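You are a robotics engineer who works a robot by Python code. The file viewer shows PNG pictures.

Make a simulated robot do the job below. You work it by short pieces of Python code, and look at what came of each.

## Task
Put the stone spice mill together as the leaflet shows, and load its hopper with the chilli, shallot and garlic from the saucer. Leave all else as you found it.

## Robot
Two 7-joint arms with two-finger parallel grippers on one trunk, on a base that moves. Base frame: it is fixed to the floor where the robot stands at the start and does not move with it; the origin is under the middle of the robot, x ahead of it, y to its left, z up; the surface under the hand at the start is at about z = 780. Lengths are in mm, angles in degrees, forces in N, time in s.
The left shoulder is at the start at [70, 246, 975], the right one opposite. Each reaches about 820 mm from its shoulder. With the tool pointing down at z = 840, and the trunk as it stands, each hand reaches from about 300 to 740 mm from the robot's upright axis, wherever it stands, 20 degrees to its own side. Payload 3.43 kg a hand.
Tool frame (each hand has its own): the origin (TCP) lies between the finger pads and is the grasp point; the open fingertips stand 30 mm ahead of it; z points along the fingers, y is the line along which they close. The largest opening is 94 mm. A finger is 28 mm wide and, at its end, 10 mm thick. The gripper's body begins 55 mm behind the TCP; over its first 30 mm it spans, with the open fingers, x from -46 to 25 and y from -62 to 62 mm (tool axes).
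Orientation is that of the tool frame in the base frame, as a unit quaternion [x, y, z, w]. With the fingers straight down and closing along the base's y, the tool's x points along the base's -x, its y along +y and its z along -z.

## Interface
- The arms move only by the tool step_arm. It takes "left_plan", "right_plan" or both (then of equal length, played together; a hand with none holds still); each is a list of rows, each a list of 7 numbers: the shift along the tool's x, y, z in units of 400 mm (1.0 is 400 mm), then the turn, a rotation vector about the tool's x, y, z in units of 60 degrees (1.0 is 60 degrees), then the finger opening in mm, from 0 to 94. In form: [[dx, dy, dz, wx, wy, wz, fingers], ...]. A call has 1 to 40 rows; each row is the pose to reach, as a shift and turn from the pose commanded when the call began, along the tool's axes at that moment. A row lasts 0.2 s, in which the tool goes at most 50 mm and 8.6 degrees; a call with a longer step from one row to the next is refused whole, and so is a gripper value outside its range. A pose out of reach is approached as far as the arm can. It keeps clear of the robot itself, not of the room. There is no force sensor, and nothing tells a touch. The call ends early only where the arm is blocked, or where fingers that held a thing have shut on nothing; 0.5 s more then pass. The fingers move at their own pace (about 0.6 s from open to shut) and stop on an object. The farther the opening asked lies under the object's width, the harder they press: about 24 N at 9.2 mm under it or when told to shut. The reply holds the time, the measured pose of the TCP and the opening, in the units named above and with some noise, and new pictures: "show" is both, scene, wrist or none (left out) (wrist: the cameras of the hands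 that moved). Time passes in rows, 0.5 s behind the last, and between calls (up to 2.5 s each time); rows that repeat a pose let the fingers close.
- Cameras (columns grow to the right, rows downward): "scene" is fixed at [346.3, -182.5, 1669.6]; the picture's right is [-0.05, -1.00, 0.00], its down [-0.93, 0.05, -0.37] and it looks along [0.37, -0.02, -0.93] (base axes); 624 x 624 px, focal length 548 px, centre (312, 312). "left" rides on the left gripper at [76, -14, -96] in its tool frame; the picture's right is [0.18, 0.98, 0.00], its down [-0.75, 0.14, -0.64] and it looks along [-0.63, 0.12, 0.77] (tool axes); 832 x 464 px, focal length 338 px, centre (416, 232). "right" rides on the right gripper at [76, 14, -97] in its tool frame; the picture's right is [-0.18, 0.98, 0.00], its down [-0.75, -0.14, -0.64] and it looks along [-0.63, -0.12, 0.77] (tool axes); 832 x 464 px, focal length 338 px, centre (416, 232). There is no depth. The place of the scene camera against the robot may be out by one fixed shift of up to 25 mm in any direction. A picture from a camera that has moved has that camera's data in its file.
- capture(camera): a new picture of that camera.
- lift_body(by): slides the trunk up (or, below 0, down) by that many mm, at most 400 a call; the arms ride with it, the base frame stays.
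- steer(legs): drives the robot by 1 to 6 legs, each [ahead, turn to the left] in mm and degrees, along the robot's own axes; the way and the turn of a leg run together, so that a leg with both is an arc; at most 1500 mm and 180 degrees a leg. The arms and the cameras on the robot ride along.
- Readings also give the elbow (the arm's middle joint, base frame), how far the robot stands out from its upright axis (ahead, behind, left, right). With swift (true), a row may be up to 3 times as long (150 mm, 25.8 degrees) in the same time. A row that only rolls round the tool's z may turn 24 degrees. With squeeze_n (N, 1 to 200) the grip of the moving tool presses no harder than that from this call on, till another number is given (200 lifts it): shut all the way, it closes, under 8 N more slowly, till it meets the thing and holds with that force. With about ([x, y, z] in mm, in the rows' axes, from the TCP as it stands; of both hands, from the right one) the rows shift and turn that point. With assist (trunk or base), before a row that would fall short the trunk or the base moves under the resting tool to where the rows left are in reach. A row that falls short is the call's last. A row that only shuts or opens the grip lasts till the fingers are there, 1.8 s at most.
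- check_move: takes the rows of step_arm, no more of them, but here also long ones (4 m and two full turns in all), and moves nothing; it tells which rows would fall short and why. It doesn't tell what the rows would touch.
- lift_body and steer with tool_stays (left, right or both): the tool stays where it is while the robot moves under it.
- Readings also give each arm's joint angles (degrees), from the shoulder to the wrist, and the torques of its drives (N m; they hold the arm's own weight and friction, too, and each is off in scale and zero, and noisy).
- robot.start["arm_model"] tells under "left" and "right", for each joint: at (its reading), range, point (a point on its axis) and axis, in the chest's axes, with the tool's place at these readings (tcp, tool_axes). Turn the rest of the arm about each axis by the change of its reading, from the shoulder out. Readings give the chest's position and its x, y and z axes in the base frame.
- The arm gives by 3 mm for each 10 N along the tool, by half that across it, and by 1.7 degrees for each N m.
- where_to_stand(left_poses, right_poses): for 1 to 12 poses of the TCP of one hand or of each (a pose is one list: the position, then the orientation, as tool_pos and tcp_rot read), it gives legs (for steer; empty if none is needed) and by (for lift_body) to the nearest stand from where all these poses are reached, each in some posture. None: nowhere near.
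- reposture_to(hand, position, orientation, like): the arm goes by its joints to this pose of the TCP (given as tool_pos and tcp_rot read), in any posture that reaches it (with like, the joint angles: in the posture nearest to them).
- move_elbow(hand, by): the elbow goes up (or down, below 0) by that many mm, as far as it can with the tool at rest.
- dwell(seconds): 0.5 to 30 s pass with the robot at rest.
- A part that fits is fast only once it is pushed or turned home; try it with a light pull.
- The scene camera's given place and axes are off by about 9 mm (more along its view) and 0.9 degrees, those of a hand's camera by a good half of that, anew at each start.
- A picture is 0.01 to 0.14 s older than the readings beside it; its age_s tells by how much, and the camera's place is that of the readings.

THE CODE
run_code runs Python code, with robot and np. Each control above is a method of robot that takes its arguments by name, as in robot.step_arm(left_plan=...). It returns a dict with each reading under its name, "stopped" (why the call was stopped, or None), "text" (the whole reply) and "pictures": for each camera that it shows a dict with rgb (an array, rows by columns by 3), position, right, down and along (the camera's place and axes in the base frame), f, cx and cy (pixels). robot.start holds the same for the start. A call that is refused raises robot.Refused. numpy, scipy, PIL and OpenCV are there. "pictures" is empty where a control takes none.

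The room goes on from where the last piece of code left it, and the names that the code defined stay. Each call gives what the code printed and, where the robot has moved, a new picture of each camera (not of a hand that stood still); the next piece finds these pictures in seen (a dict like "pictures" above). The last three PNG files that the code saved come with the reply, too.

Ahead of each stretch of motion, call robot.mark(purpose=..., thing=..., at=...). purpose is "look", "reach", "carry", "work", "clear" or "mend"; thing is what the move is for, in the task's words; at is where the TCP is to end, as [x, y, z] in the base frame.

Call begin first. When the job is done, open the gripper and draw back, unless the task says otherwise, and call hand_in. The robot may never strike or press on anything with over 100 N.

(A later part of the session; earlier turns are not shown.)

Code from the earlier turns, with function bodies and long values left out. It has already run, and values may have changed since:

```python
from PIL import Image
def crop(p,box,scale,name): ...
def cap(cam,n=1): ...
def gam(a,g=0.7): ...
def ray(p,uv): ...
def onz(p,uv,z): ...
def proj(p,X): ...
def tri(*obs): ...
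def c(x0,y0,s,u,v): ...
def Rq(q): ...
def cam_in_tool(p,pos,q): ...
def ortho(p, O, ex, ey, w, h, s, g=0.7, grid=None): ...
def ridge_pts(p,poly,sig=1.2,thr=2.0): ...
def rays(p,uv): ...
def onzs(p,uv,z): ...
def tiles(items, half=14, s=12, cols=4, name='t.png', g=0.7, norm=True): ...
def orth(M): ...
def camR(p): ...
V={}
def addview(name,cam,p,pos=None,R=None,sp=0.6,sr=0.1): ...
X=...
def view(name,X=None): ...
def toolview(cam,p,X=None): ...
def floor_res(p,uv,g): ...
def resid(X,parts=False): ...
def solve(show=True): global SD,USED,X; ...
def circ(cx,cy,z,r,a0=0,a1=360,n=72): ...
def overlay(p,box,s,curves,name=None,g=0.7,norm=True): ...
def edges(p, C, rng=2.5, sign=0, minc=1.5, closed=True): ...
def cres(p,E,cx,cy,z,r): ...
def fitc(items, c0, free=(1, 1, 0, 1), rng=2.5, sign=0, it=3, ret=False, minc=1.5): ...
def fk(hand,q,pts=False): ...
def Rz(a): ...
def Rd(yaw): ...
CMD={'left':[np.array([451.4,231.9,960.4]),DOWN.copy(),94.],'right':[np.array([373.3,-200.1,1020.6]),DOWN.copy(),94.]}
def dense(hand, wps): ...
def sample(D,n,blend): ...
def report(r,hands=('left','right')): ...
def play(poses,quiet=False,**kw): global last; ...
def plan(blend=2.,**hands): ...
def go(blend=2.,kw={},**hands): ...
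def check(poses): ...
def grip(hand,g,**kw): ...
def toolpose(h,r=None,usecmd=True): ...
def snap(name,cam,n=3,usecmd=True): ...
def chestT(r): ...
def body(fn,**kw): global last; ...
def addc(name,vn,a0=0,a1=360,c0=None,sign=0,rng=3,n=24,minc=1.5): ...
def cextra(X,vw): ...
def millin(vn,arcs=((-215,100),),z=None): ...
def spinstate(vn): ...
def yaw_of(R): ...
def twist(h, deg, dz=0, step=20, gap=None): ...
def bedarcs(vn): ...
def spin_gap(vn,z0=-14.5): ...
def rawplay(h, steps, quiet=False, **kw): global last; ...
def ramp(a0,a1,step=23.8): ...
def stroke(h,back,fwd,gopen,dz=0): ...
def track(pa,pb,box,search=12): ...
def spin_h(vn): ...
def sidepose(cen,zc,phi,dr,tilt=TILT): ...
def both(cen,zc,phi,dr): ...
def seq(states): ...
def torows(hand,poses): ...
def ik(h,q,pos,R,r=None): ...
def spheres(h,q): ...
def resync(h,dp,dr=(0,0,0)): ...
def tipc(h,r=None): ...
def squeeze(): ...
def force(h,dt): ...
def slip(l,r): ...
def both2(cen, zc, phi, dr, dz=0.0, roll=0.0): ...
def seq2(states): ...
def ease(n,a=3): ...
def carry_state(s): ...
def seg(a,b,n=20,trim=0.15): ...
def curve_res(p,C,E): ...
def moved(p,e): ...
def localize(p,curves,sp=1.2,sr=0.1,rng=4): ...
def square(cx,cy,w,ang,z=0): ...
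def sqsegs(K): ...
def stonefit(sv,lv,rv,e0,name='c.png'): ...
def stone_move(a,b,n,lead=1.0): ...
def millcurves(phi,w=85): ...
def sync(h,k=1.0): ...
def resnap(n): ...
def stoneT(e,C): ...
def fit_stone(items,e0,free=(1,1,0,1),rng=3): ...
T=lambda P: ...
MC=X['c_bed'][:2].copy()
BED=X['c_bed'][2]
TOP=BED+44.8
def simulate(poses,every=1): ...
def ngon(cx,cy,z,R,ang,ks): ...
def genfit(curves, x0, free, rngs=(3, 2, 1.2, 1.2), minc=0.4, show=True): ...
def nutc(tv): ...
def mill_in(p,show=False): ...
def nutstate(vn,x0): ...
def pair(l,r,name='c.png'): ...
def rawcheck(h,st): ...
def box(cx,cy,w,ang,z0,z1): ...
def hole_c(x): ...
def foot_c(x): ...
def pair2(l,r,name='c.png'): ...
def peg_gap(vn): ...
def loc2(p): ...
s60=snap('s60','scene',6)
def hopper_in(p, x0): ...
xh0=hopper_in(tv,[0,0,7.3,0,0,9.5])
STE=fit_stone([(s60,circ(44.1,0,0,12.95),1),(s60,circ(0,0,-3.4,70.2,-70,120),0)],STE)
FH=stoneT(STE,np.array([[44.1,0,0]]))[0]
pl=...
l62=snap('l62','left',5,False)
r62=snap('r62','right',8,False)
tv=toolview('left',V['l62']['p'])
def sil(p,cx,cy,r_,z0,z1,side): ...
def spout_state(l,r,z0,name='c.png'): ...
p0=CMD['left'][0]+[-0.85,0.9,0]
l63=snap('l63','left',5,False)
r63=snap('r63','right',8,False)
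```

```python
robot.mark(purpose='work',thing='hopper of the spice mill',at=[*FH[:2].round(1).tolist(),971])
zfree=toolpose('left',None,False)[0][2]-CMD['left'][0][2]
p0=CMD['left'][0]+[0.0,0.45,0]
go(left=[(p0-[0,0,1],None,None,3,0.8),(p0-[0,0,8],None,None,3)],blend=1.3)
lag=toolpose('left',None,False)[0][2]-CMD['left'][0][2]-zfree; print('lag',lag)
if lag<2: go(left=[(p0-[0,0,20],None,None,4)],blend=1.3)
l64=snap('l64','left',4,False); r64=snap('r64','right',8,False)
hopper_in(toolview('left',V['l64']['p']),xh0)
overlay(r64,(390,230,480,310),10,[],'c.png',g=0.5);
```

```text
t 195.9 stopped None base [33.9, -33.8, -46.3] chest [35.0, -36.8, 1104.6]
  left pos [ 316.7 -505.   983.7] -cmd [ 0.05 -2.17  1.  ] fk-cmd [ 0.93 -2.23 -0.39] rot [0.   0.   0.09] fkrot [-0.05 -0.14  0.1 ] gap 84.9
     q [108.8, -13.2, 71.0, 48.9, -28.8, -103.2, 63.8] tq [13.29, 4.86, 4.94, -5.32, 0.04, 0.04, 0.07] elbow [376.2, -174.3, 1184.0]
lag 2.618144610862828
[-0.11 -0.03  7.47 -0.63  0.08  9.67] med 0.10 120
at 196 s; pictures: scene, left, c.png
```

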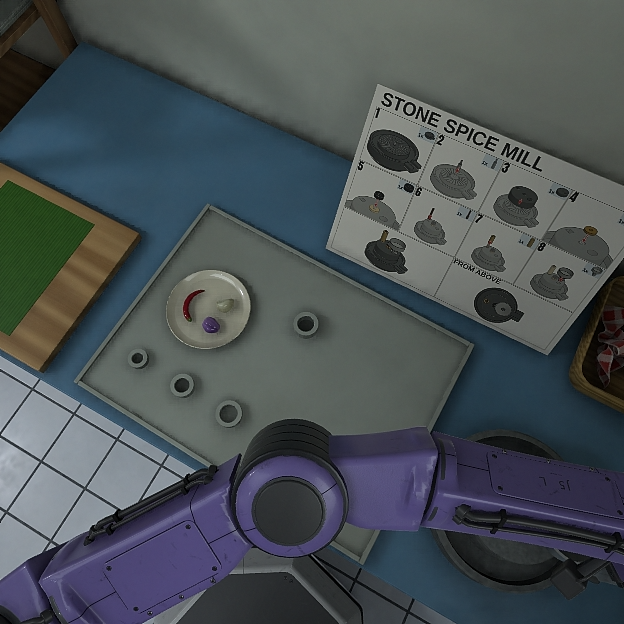

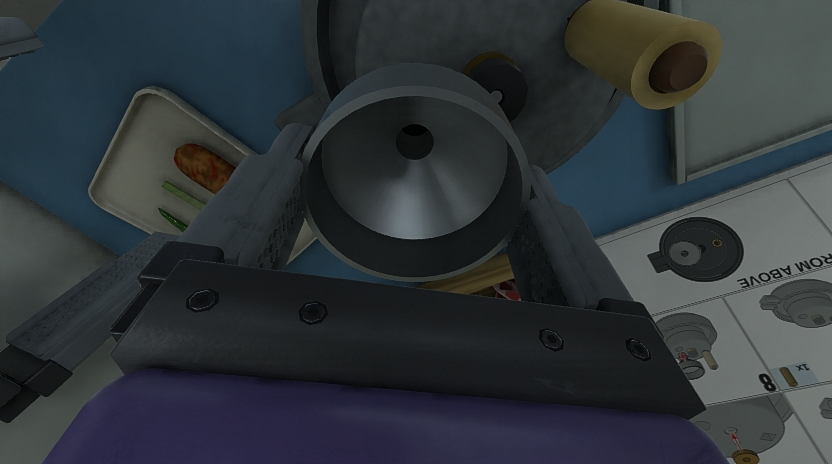

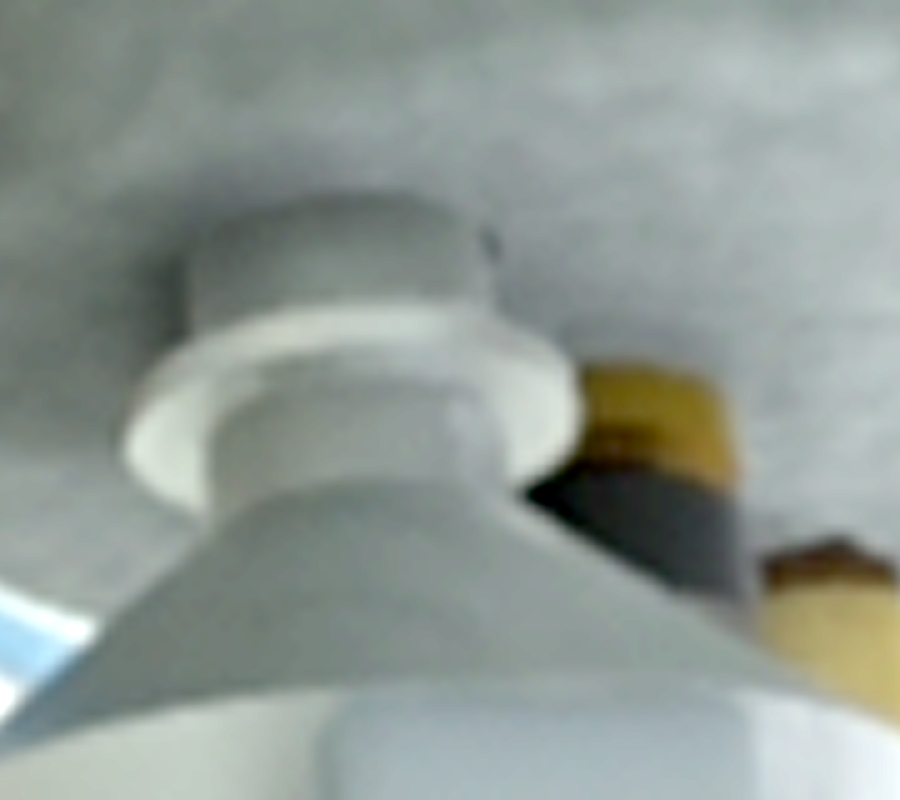

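```python
go(left=[(p0+[-0.1,0.2,-17],None,None,4),(p0+[-0.1,0.2,-23],None,None,3)],blend=1.3)
l65=snap('l65','left',4,False); r65=snap('r65','right',8,False)
hopper_in(toolview('left',V['l65']['p']),xh0)
def hop_depth(l):
    lL=localize(l,[(circ(*X['c_rim'],-15,40,25),1),(circ(*X['c_rim'],175,200,20),1),(circ(*STE[:2],TOP-3.4,70.2,165,210,20),0),(circ(*STE[:2],TOP-3.4,70.2,-45,15,20),0),(circ(*MC,BED+67.3,2.95,-20,130,n=16),-1),(circ(*MC,BED+68.4,14.7,-20,50,n=16),0)],sp=1.5,sr=0.03)
    print('spout end - hole',lL['tpos']+lL['tR']@[-0.3,0.07,94]-FH)
hop_depth(l64); hop_depth(l65)
overlay(r65,(390,230,480,310),10,[],'c.png',g=0.5);
```

```text
t 197.3 stopped None base [33.9, -33.8, -46.3] chest [34.9, -36.6, 1104.7]
  left pos [ 317.2 -502.5  968.9] -cmd [0.65 0.13 1.2 ] fk-cmd [ 0.93 -0.85  1.1 ] rot [-0.07 -0.09 -0.01] fkrot [-0.15 -0.12  0.03] gap 84.9
     q [108.0, -12.6, 70.1, 50.6, -30.2, -100.8, 63.3] tq [13.32, 4.02, 4.54, -4.14, 0.14, -0.1, 0.01] elbow [380.1, -170.9, 1180.4]
[-0.12 -0.03  7.48 -0.64  0.05  9.66] med 0.10 120
localize [-0.62  1.08 -0.17  0.   -0.01  0.  ] med 0.32 [11, 8, 13, 17, 16, 16]
spout end - hole [-0.69 -0.07 -4.29]
localize [-0.68  0.66  0.52  0.01  0.    0.  ] med 0.30 [9, 9, 13, 14, 14, 16]
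spout end - hole [ -0.52   1.42 -17.75]
at 197 s; pictures: scene, left, c.png
```

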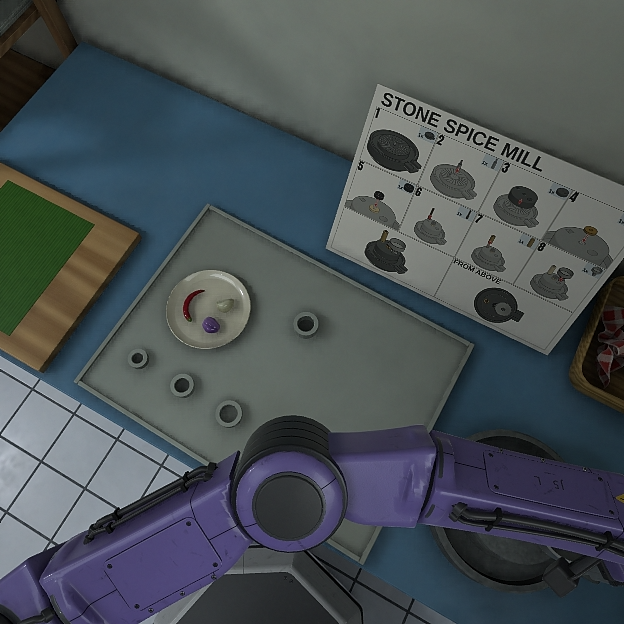

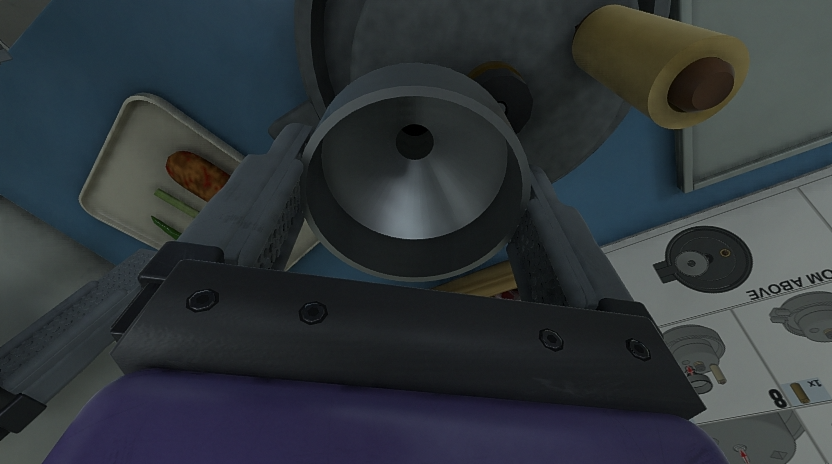

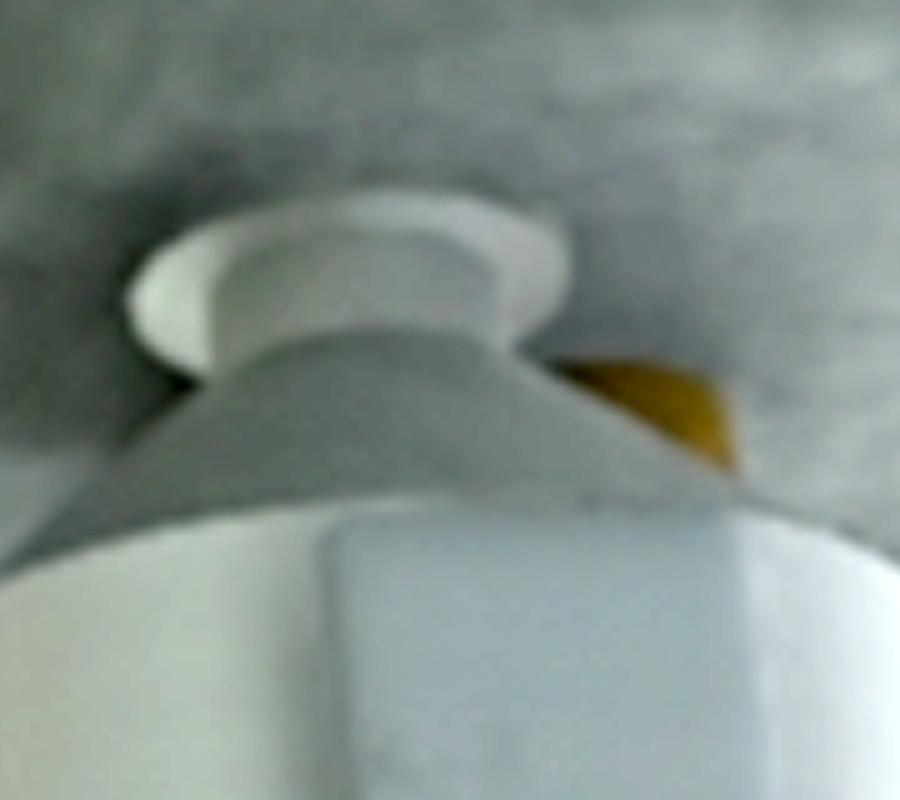

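```python
phome=CMD['left'][0]+[0,-0.4,1.5]
go(left=[(phome+[0,0,-7.5],None,None,3)],blend=1.3)
l66=snap('l66','left',4,False); r66=snap('r66','right',8,False)
hopper_in(toolview('left',V['l66']['p']),xh0); hop_depth(l66)
def rloc(r): return localize(r,[(circ(*X['c_rim'],150,220,25),1),(circ(*X['c_rim'],265,290,15),1),(circ(*STE[:2],TOP-2.3,69.4,80,125,20),0),(circ(*STE[:2],TOP-2.3,69.4,-55,-20,20),0)],sp=1.5,sr=0.05)
fl_=lambda p:(lambda x:[(p,circ(x[0],x[1],x[2],x[3],140,290,40),0),(p,circ(x[0],x[1],x[2]+x[4],x[3],90,120,10),0),(p,circ(x[0],x[1],x[2]+x[4],x[3],-50,-20,10),0)])
pa=rloc(r63); xa=genfit(fl_(pa),[*FH[:2],TOP+20.5,18.7,2],(1,1,1,1,1))
pb=rloc(r66); xb=genfit(fl_(pb),[*xa[:2],TOP+0.3,*xa[3:]],(0,1,1,0,0)); print('flange underside over stone',xb[2]-TOP,'travel',xa[2]-xb[2])
Image.fromarray(np.hstack([overlay(p,(390,230,470,310),9,[C for _,C,_ in fl_(p)(x)]+[circ(*FH,13)],g=0.5) for p,x in((pa,xa),(pb,xb))])).save('c.png')
```

```text
t 198.3 stopped None base [33.9, -33.8, -46.3] chest [33.8, -34.9, 1106.1]
  left pos [ 317.3 -502.7  968.8] -cmd [0.75 0.33 7.1 ] fk-cmd [ 1.16 -0.14  8.  ] rot [0.   0.   0.09] fkrot [ 0.   -0.02  0.17] gap 84.9
     q [106.9, -12.8, 71.3, 49.5, -31.1, -102.0, 63.7] tq [7.94, 0.56, 2.69, -2.77, 0.01, 0.1, 0.07] elbow [376.8, -174.1, 1178.1]
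[-0.12 -0.02  7.47 -0.65  0.06  9.66] med 0.10 120
localize [-0.71  0.41  0.12  0.    0.    0.  ] med 0.40 [8, 9, 14, 14, 14, 16]
spout end - hole [ -0.54   1.39 -17.75]
localize [-0.66 -0.19 -0.73 -0.01  0.02  0.  ] med 0.20 [24, 15, 20, 20]
[ 925.37 -179.1   625.27   67.6    12.96] med 0.09 57
localize [-0.12  0.01 -1.16 -0.02  0.02  0.  ] med 0.21 [24, 15, 20, 13]
[ 925.37 -179.39  895.33   67.6    12.96] med 0.53 28
flange underside over stone 2.2124949229430513 travel -270.06246350784
at 198 s; pictures: scene, c.png
```

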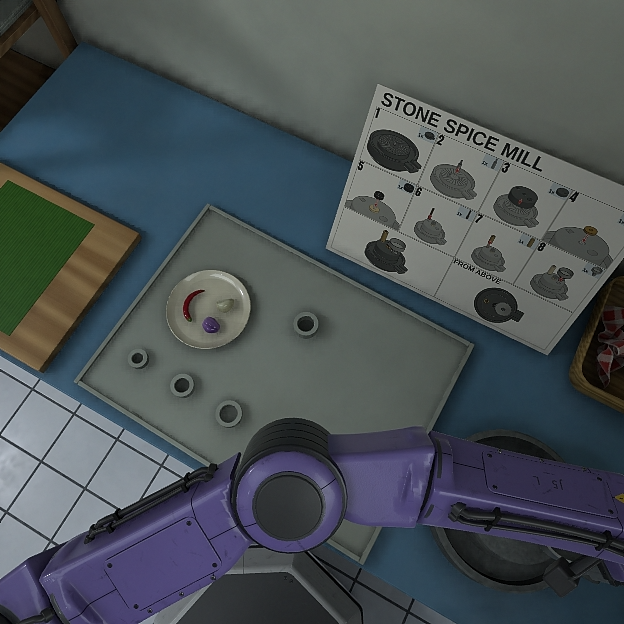

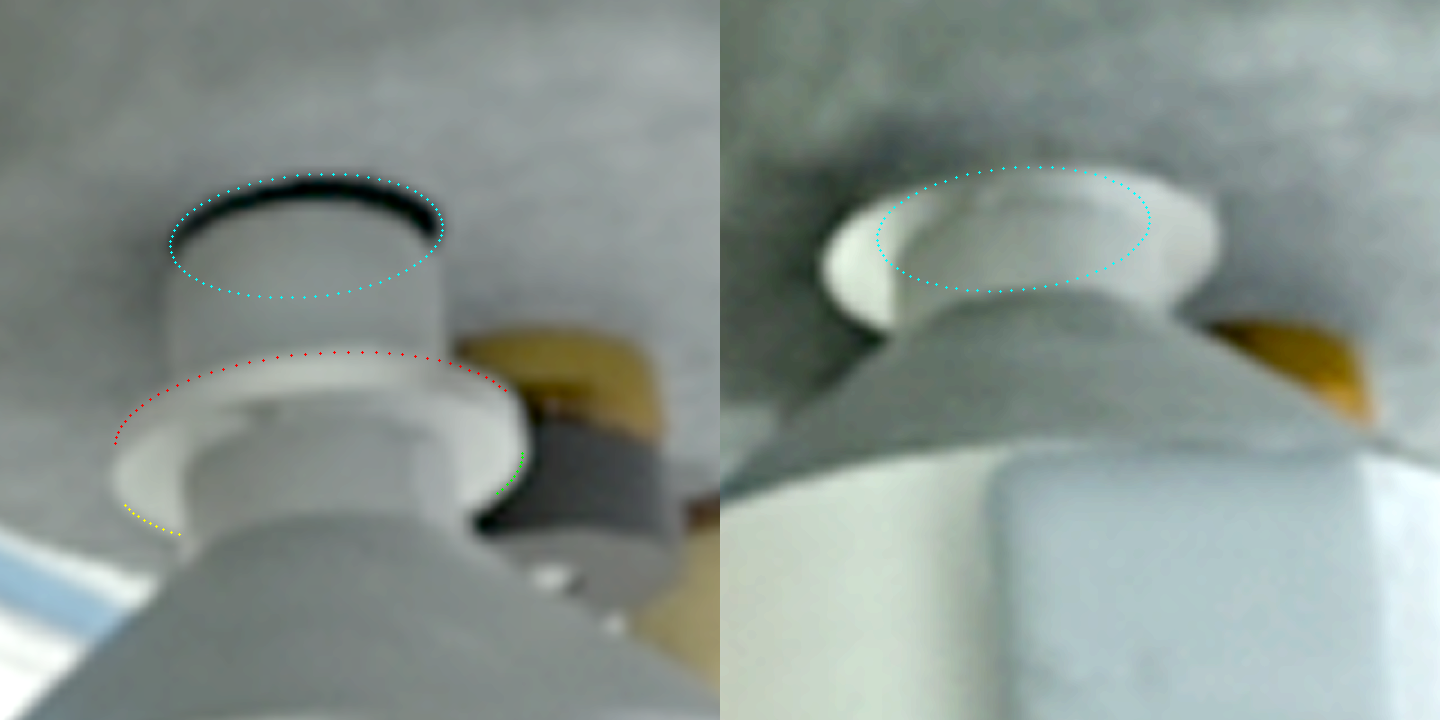

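```python
xa=genfit(fl_(pa),[FH[0]+0.1,FH[1]-0.4,TOP+20.5,18.7,3],(0,1,1,1,1)); print('flange underside was',xa[2]-TOP,'over the stone; now',xa[2]-TOP-20.25)
xb=xa.copy(); xb[2]=TOP; xb[1]+=0.8
overlay(pb,(390,230,470,310),9,[C for _,C,_ in fl_(pb)(xb)]+[circ(xb[0],xb[1],TOP+xb[4],xb[3],140,290,30)],'c.png',g=0.5)
s62=snap('s62','scene',8); l54=view('l54'); l3=view('l3'); l1=view('l1'); l2=view('l2'); l55=view('l55')
O=[760,40,798]
ims=[ortho(p,O,[0,-1,0],[-1,0,0],140,140,5,grid=10) for p in(s62,l3,l54,l55)]
Image.fromarray(np.vstack([np.hstack(ims[:2]),np.hstack(ims[2:])])).save('a.png')
```

```text
[ 317.6  -504.93  913.56   18.54    3.56] med 0.09 57
flange underside was 20.44014686108926 over the stone; now 0.1901468610892607
at 198 s; pictures: c.png, a.png
```

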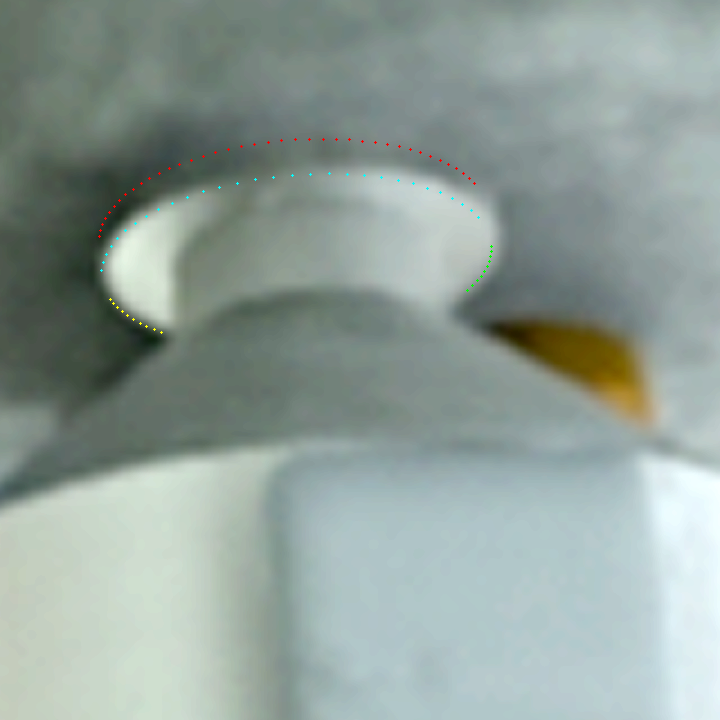

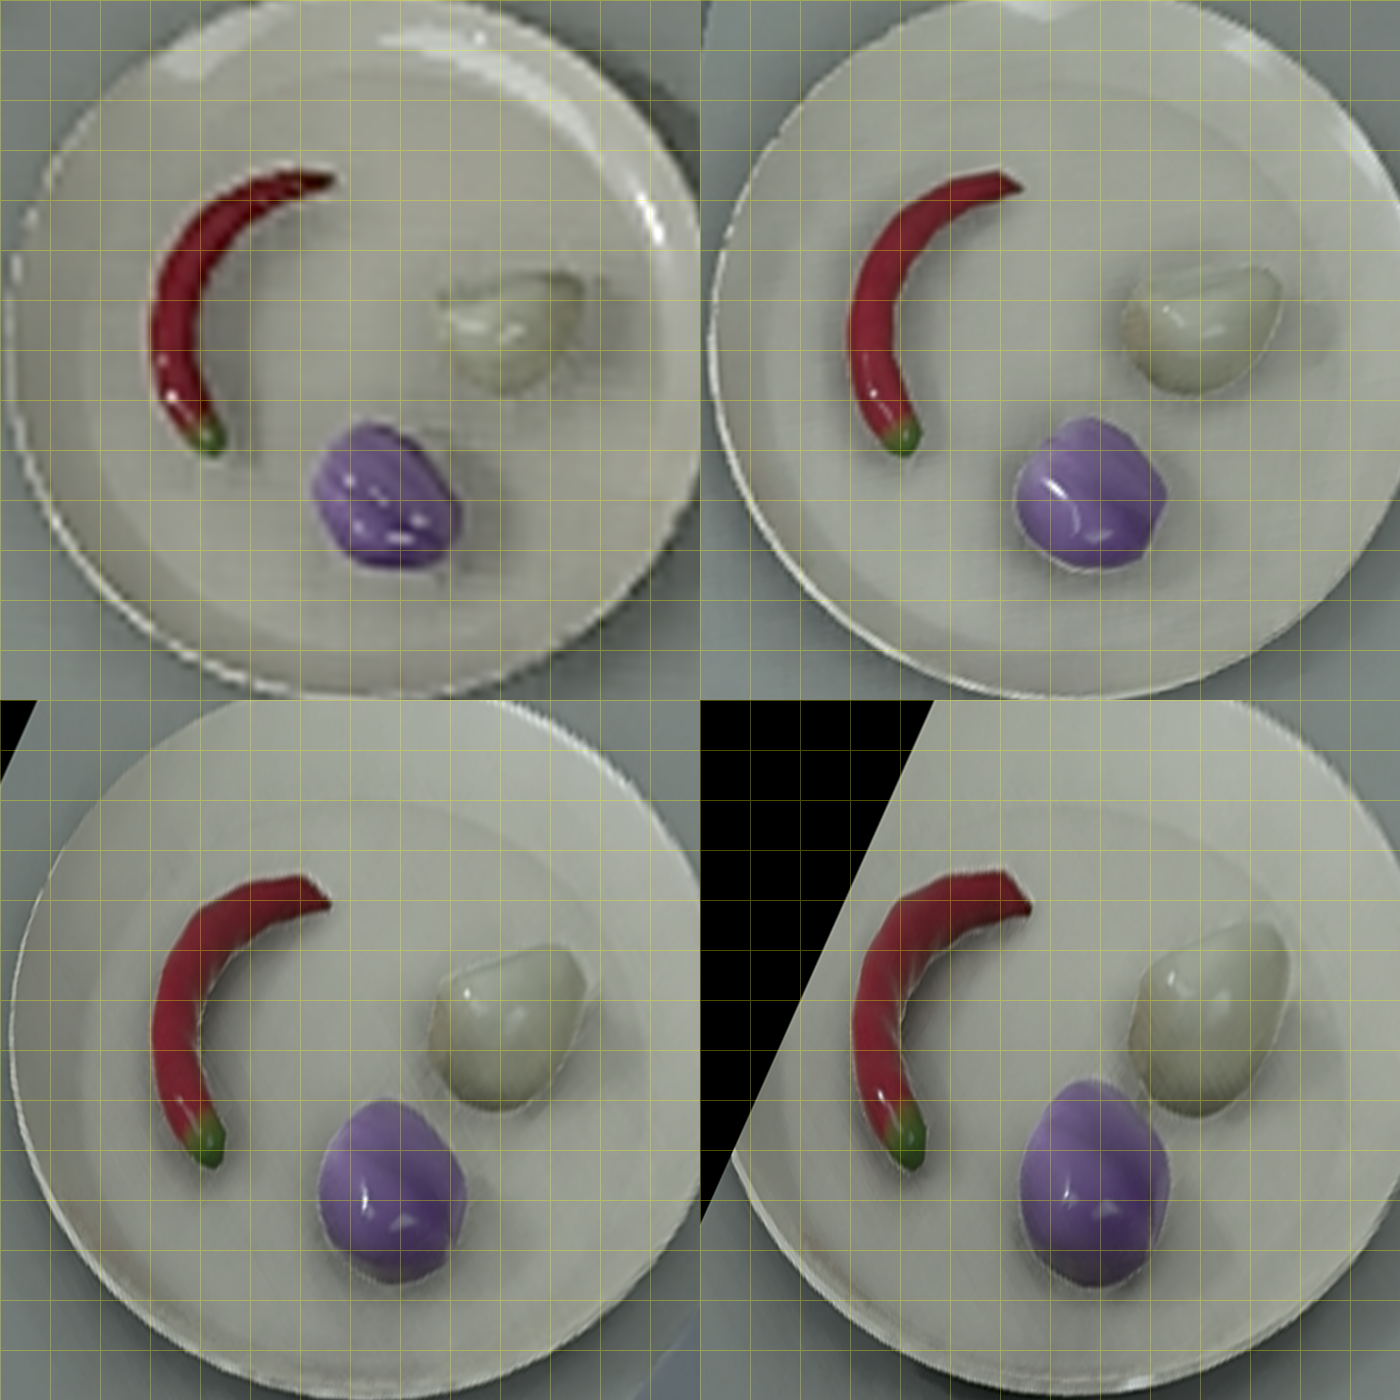

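```python
rimS=fitc([(s62,0,360),(l3,0,360),(l54,0,360),(l1,150,330)],[691,-33,801,71],(1,1,1,1),rng=4,sign=-1); print('saucer rim',rimS); rimS=rimS[0]
print('flat',fitc([(l3,-60,120),(l54,-60,100),(l55,-60,100),(l2,-110,-30)],[*rimS[:2],793,56.5],(0,0,1,1),rng=3,minc=0.2))
robot.mark(purpose='clear',thing='hopper of the spice mill',at=[*FH[:2].round(1).tolist(),1015])
go(left=[(phome,None,None,8,0.8),(None,None,94,20,0.6),(None,None,94,20,1.2),(phome+[0,0,30],None,None,14),(phome+[0,0,46],None,None,20)],blend=1.2)
l67=snap('l67','left',4,False); r67=snap('r67','right',6,False); sync('left',0.6)
CH=np.array([701.5,1.7]); YC=-17
robot.mark(purpose='reach',thing='chilli',at=[701.5,1.7,824])
pl=plan(left=[([345,-470,1030],None,88,40),([430,-355,1025],Rd(-56),60,44),([CH[0]-12,CH[1]-16,895],Rd(YC),24,45),([*CH,855],None,20,22)],blend=2.2); check(pl); simulate(pl,30)
play(pl)
l68=snap('l68','left',4,False); s68=snap('s68','scene',6); r68=snap('r68','right',6,False); sync('left')
def fingers(pos,R,g,z=29.7):
    return np.vstack([seg(pos+R@a,pos+R@b,10,0) for s in(1,-1) for a,b in(([13.5,s*g/2,z],[-13.5,s*g/2,z]),([13.5,s*(g/2+10),z],[-13.5,s*(g/2+10),z]))])
overlay(l68,(290,50,540,260),4.5,[fingers(np.r_[CH,824],Rd(YC),20),circ(*rimS)],'c.png');
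```

```text
saucer rim (array([690.54, -33.31, 799.35,  71.66]), 0.2, [60, 60, 60, 59])
flat (array([690.54, -33.31, 792.54,  57.49]), 0.5, [43, 57, 43, 54])
t 200.4 stopped None base [33.9, -33.8, -46.3] chest [33.6, -36.5, 1104.8]
  left pos [ 315.8 -504.3 1015.7] -cmd [-0.75 -1.27  0.5 ] fk-cmd [-0.07 -1.35  0.44] rot [ 0.09 -0.07  0.09] fkrot [-0.04 -0.1   0.11] gap 93.9
     q [111.5, -13.9, 72.3, 46.3, -24.9, -107.9, 64.8] tq [13.36, 4.43, 4.82, -6.62, 0.19, -0.12, -0.03] elbow [368.1, -173.0, 1199.6]
every row is in reach
1 clear 81 err 0.0 [ 112.  -12.   72.   50.  -25. -107.   65.] elbow [ 377. -166. 1202.]
19 clear 383 err 0.1 [128.  90.  42.  99. -62. -96.  68.] elbow [ 492.  258. 1101.]
least clearance 81
t 204.6 stopped None base [33.9, -33.8, -46.3] chest [34.1, -36.0, 1106.3]
  left pos [700.3   1.3 855.2] -cmd [-1.2 -0.4  0.2] fk-cmd [-0.84  0.76  0.79] rot [ 0.32 -0.16  0.09] fkrot [ 0.3  -0.16 -0.01] gap 20.2
     q [128.6, 89.7, 41.7, 99.3, -62.4, -96.6, 68.6] tq [7.12, -11.29, 7.78, -1.03, 0.0, -0.02, 0.01] elbow [491.1, 259.3, 1099.3]
at 205 s; pictures: scene, left, c.png
```

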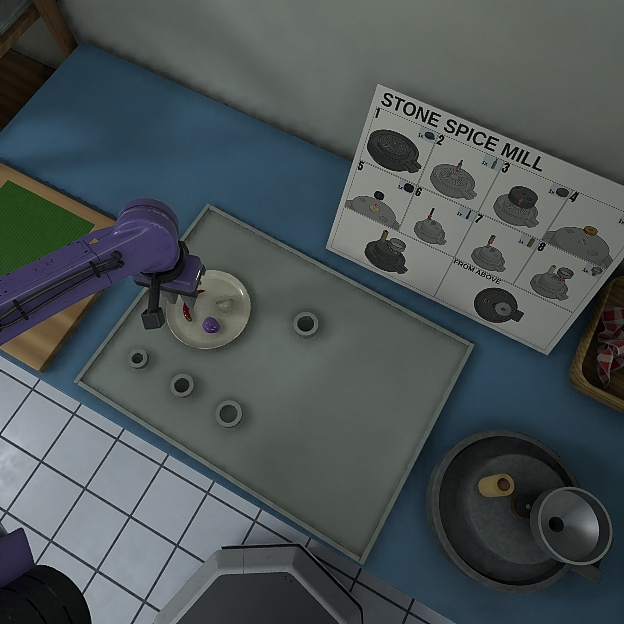

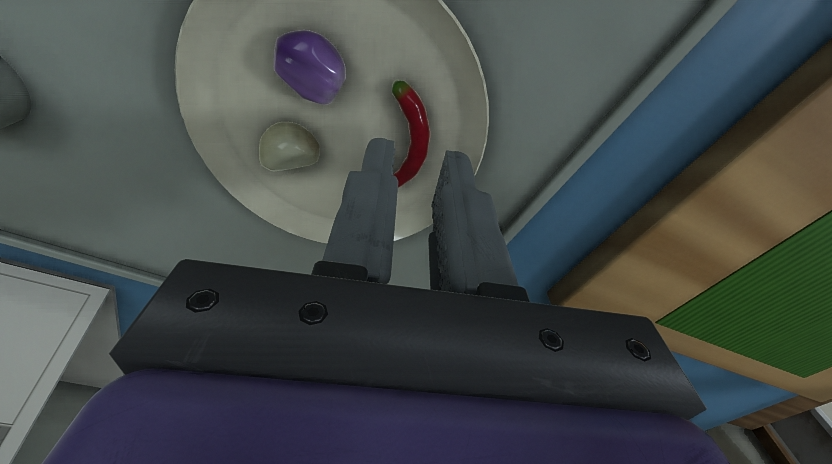

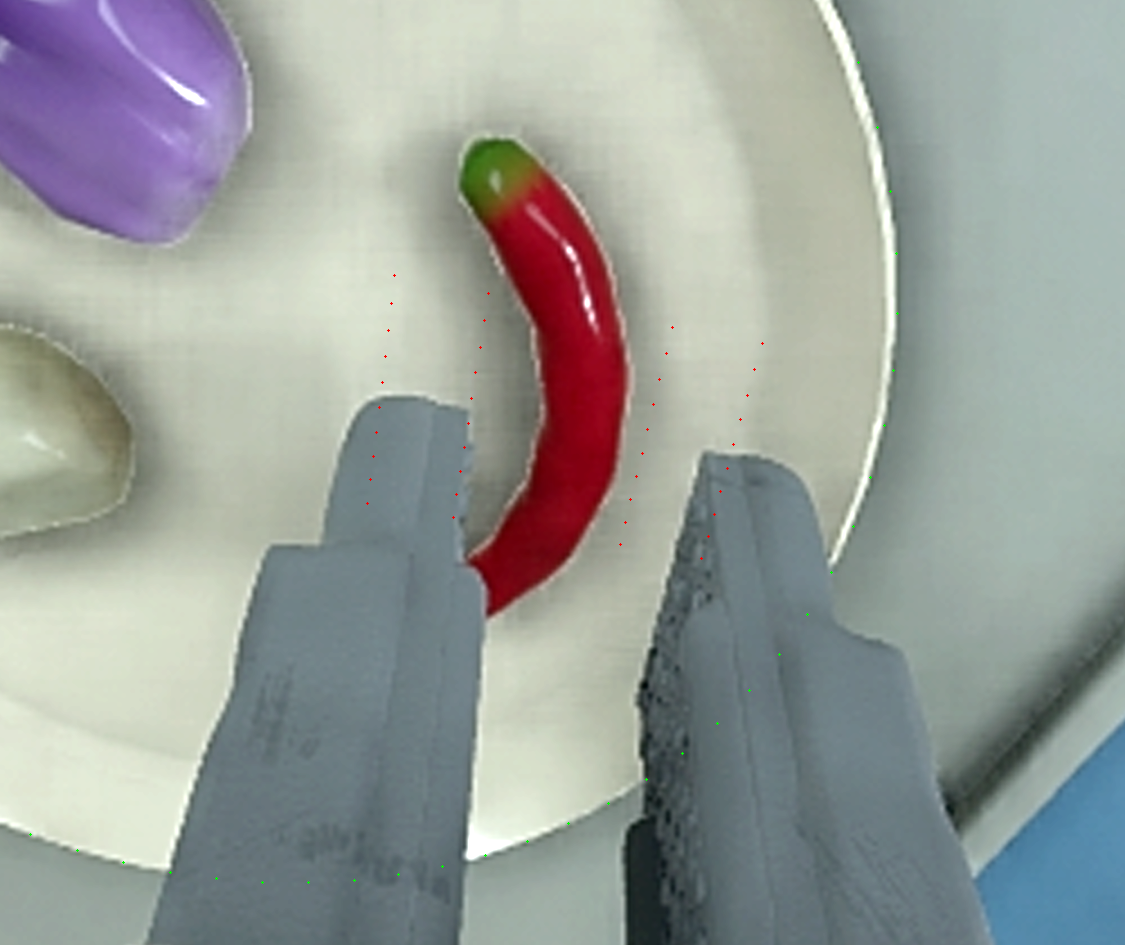

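```python
CH=np.array([699.8,2.3]); YC=-15
go(left=[([*CH,832],Rd(YC),None,12),([*CH,823.4],None,None,5)],blend=1.5)
r=grip('left',0,squeeze_n=10)
l69=snap('l69','left',3,False)
overlay(l69,(290,70,540,280),4.5,[circ(*rimS)],'c.png');
```

```text
t 206.1 stopped None base [33.9, -33.8, -46.3] chest [34.2, -36.0, 1106.3]
  left pos [700.    3.6 821.4] -cmd [ 0.2  1.3 -2. ] fk-cmd [ 0.82  0.77 -0.73] rot [-0.24 -0.08  0.05] fkrot [-0.24 -0.08  0.04] gap 20.2
     q [125.6, 88.1, 38.7, 97.9, -65.2, -88.1, 66.9] tq [6.85, -12.37, 7.25, -1.33, 0.01, 0.02, -0.03] elbow [495.0, 254.9, 1101.7]
t 207.6 stopped None base [33.9, -33.8, -46.3] chest [34.2, -36.0, 1106.3]
  left pos [700.3   3.6 821.5] -cmd [ 0.5  1.3 -1.9] fk-cmd [ 0.87  0.95 -1.04] rot [-0.24 -0.08  0.05] fkrot [-0.17  0.    0.08] gap 12.7
     q [125.5, 88.0, 38.7, 97.8, -65.1, -88.1, 66.9] tq [7.21, -11.24, 7.59, -1.06, 0.11, -0.09, 0.01] elbow [495.0, 254.9, 1101.7]
at 208 s; pictures: scene, left, c.png
```

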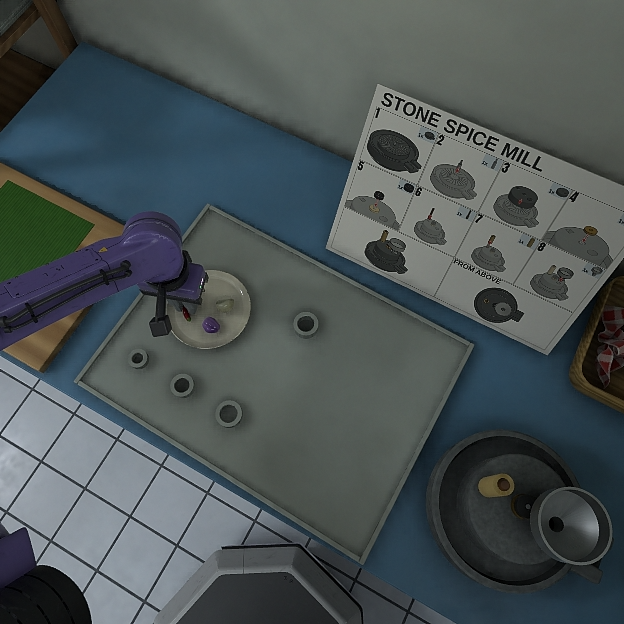

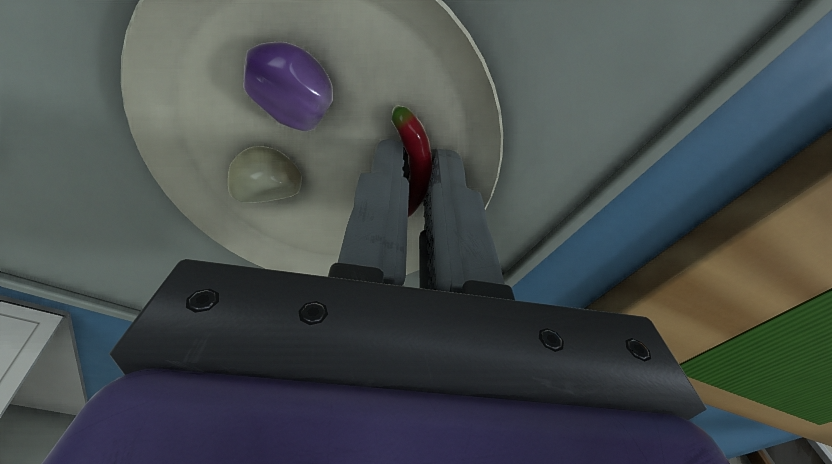

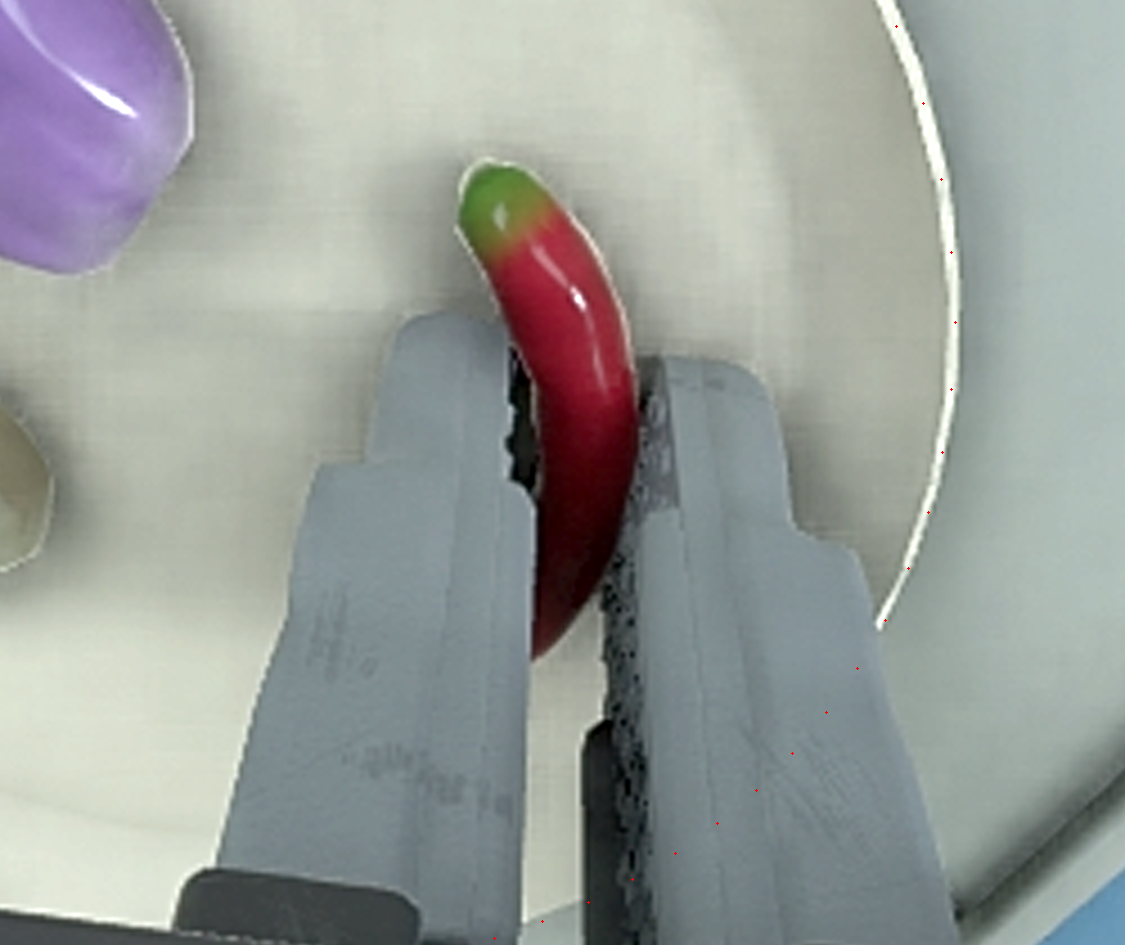

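```python
HC=fitc([(s68,0,360)],[*FH[:2],961.9,40.55],(1,1,0,0),rng=2,sign=1)[0]; print('hopper',HC,fitc([(view('l67'),0,360)],[*FH[:2],961.9,40.55],(1,1,1,0),rng=3,sign=1))
HC=np.array([*(0.5*HC[:2]+0.5*FH[:2]),961.9])
YD=-60; td=HC[:2]-(Rd(YD)@[-1.5,-7.5,0])[:2]
robot.mark(purpose='carry',thing='chilli',at=[*td.round(1).tolist(),963])
def to_hopper(td,yaw):
    p0=CMD['left'][0].copy()
    pl=plan(left=[(p0+[0,0,22],None,None,12),(p0+[-25,-35,85],None,None,35),([425,-365,1034],Rd(yaw),None,44),([td[0]+3,td[1]+4,1032],None,None,34),([*td,1008],None,None,14)],blend=2.2); check(pl); simulate(pl,40); return pl
play(to_hopper(td,YD))
l70=snap('l70','left',3,False)
h=fitc([(l70,30,190)],[*HC,40.55],(1,1,0,0),rng=5,sign=1)[0]; print('hopper in tool',l70['tR'].T@(h[:3]-l70['tpos']))
overlay(l70,(290,30,540,240),4.5,[circ(*h)],'c.png');
```

```text
hopper [ 317.4  -502.75  961.9    40.55] (array([ 316.47, -503.58,  961.92,   40.55]), 0.1, [60])
every row is in reach
1 clear 383 err 0.0 [126.  88.  39.  98. -65. -89.  68.] elbow [ 496.  254. 1104.]
23 clear 78 err 0.0 [ 113.  -12.   68.   50.  -23. -104.   76.] elbow [ 375. -167. 1205.]
least clearance 78
t 212.6 stopped None base [33.9, -33.8, -46.3] chest [33.9, -36.1, 1105.8]
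  left pos [ 322.7 -497.5 1009. ] -cmd [-0.5   0.92  1.  ] fk-cmd [0.13 0.56 1.73] rot [-0.04  0.16  0.25] fkrot [-0.09  0.04  0.08] gap 12.5
     q [112.5, -11.7, 70.1, 50.1, -24.5, -104.8, 76.6] tq [13.51, 4.12, 4.89, -7.0, 0.11, 0.02, -0.04] elbow [380.0, -165.5, 1201.7]
hopper in tool [-1.06 -8.29 47.48]
at 213 s; pictures: scene, left, c.png
```

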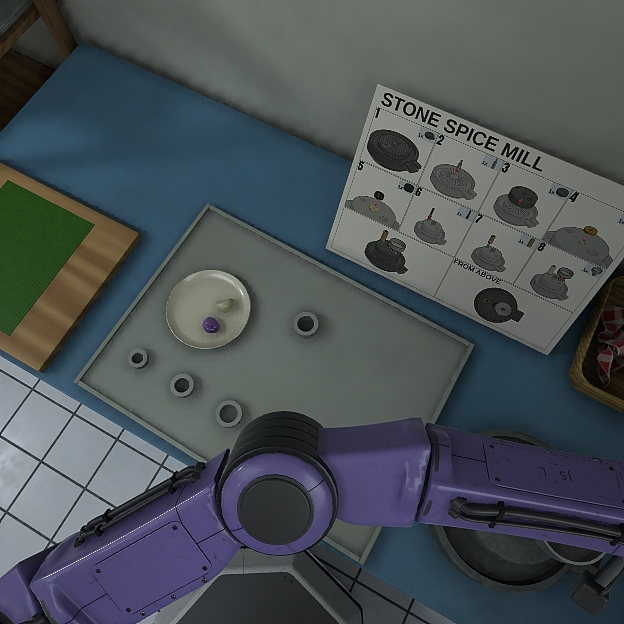

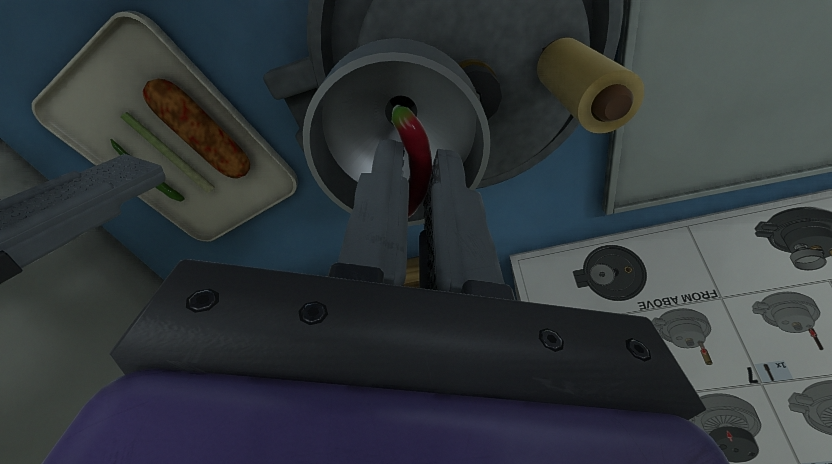

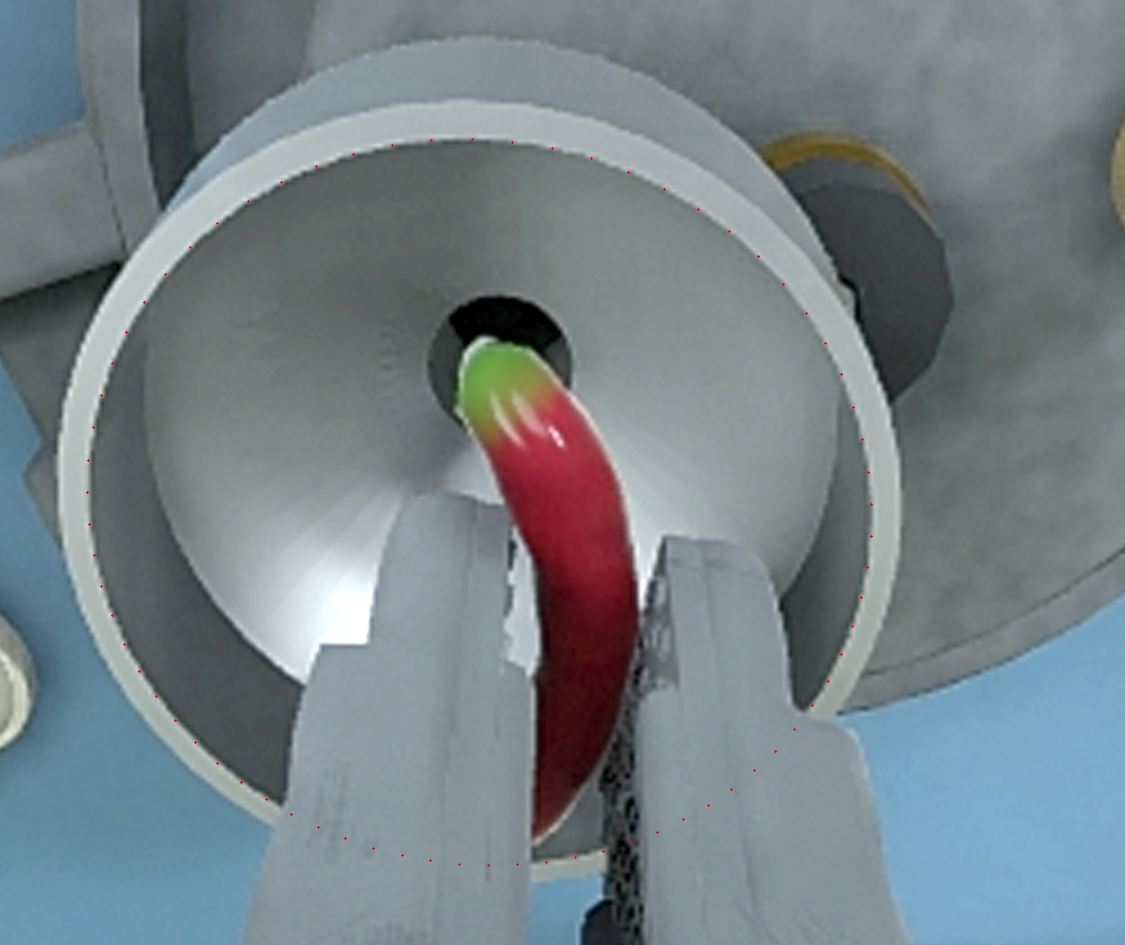

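```python
p0=CMD['left'][0]+CMD['left'][1]@[0.4,-0.9,0]
go(left=[(p0-[0,0,34],None,None,12),(p0-[0,0,45.5],None,None,6)],blend=1.5)
robot.mark(purpose='clear',thing='chilli',at=(p0+[0,0,8]).round(1).tolist())
grip('left',21.5)
l71=snap('l71','left',2,False)
go(left=[(p0+[0,0,8],None,24,16)],blend=1.5)
l72=snap('l72','left',3,False)
Image.fromarray(np.hstack([overlay(p,(270,30,540,290),2.8,[]) for p in(l71,l72)])).save('c.png')
ims=[ortho(p,[720,-10,801],[0,-1,0],[-1,0,0],80,85,6,grid=10) for p in(view('l68'),view('l69'),view('l1'))]
Image.fromarray(np.hstack(ims)).save('a.png')
```

```text
t 214.3 stopped None base [33.9, -33.8, -46.3] chest [34.0, -36.2, 1105.8]
  left pos [ 324.4 -498.1  964.3] -cmd [2.18 0.42 1.8 ] fk-cmd [1.61 0.05 1.78] rot [-0.16 -0.04  0.1 ] fkrot [-0.11  0.04  0.11] gap 12.5
     q [109.4, -11.4, 67.0, 52.8, -28.5, -97.9, 74.5] tq [13.48, 4.71, 4.88, -6.01, 0.03, 0.01, 0.0] elbow [384.7, -172.0, 1188.1]
t 214.9 stopped None base [33.9, -33.8, -46.3] chest [33.9, -36.2, 1105.8]
  left pos [ 324.3 -498.3  964. ] -cmd [2.08 0.22 1.5 ] fk-cmd [2.36 0.09 0.87] rot [-0.16 -0.04  0.1 ] fkrot [-0.05  0.03  0.13] gap 21.6
     q [109.3, -11.4, 66.9, 52.7, -28.5, -97.9, 74.4] tq [13.25, 3.3, 5.09, -6.33, 0.12, -0.03, 0.0] elbow [384.7, -172.0, 1188.1]
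t 216.6 stopped None base [33.9, -33.8, -46.3] chest [33.5, -35.6, 1104.9]
  left pos [ 324.1 -498.7 1016.7] -cmd [ 1.88 -0.18  0.7 ] fk-cmd [ 1.42  1.19 -0.18] rot [-0.16 -0.04 -0.  ] fkrot [-0.06  0.09  0.03] gap 24.3
     q [113.2, -11.9, 70.0, 49.4, -23.3, -105.7, 76.5] tq [13.81, 4.52, 4.94, -7.03, 0.22, -0.07, -0.01] elbow [374.0, -167.7, 1206.6]
at 217 s; pictures: scene, left, c.png, a.png
```

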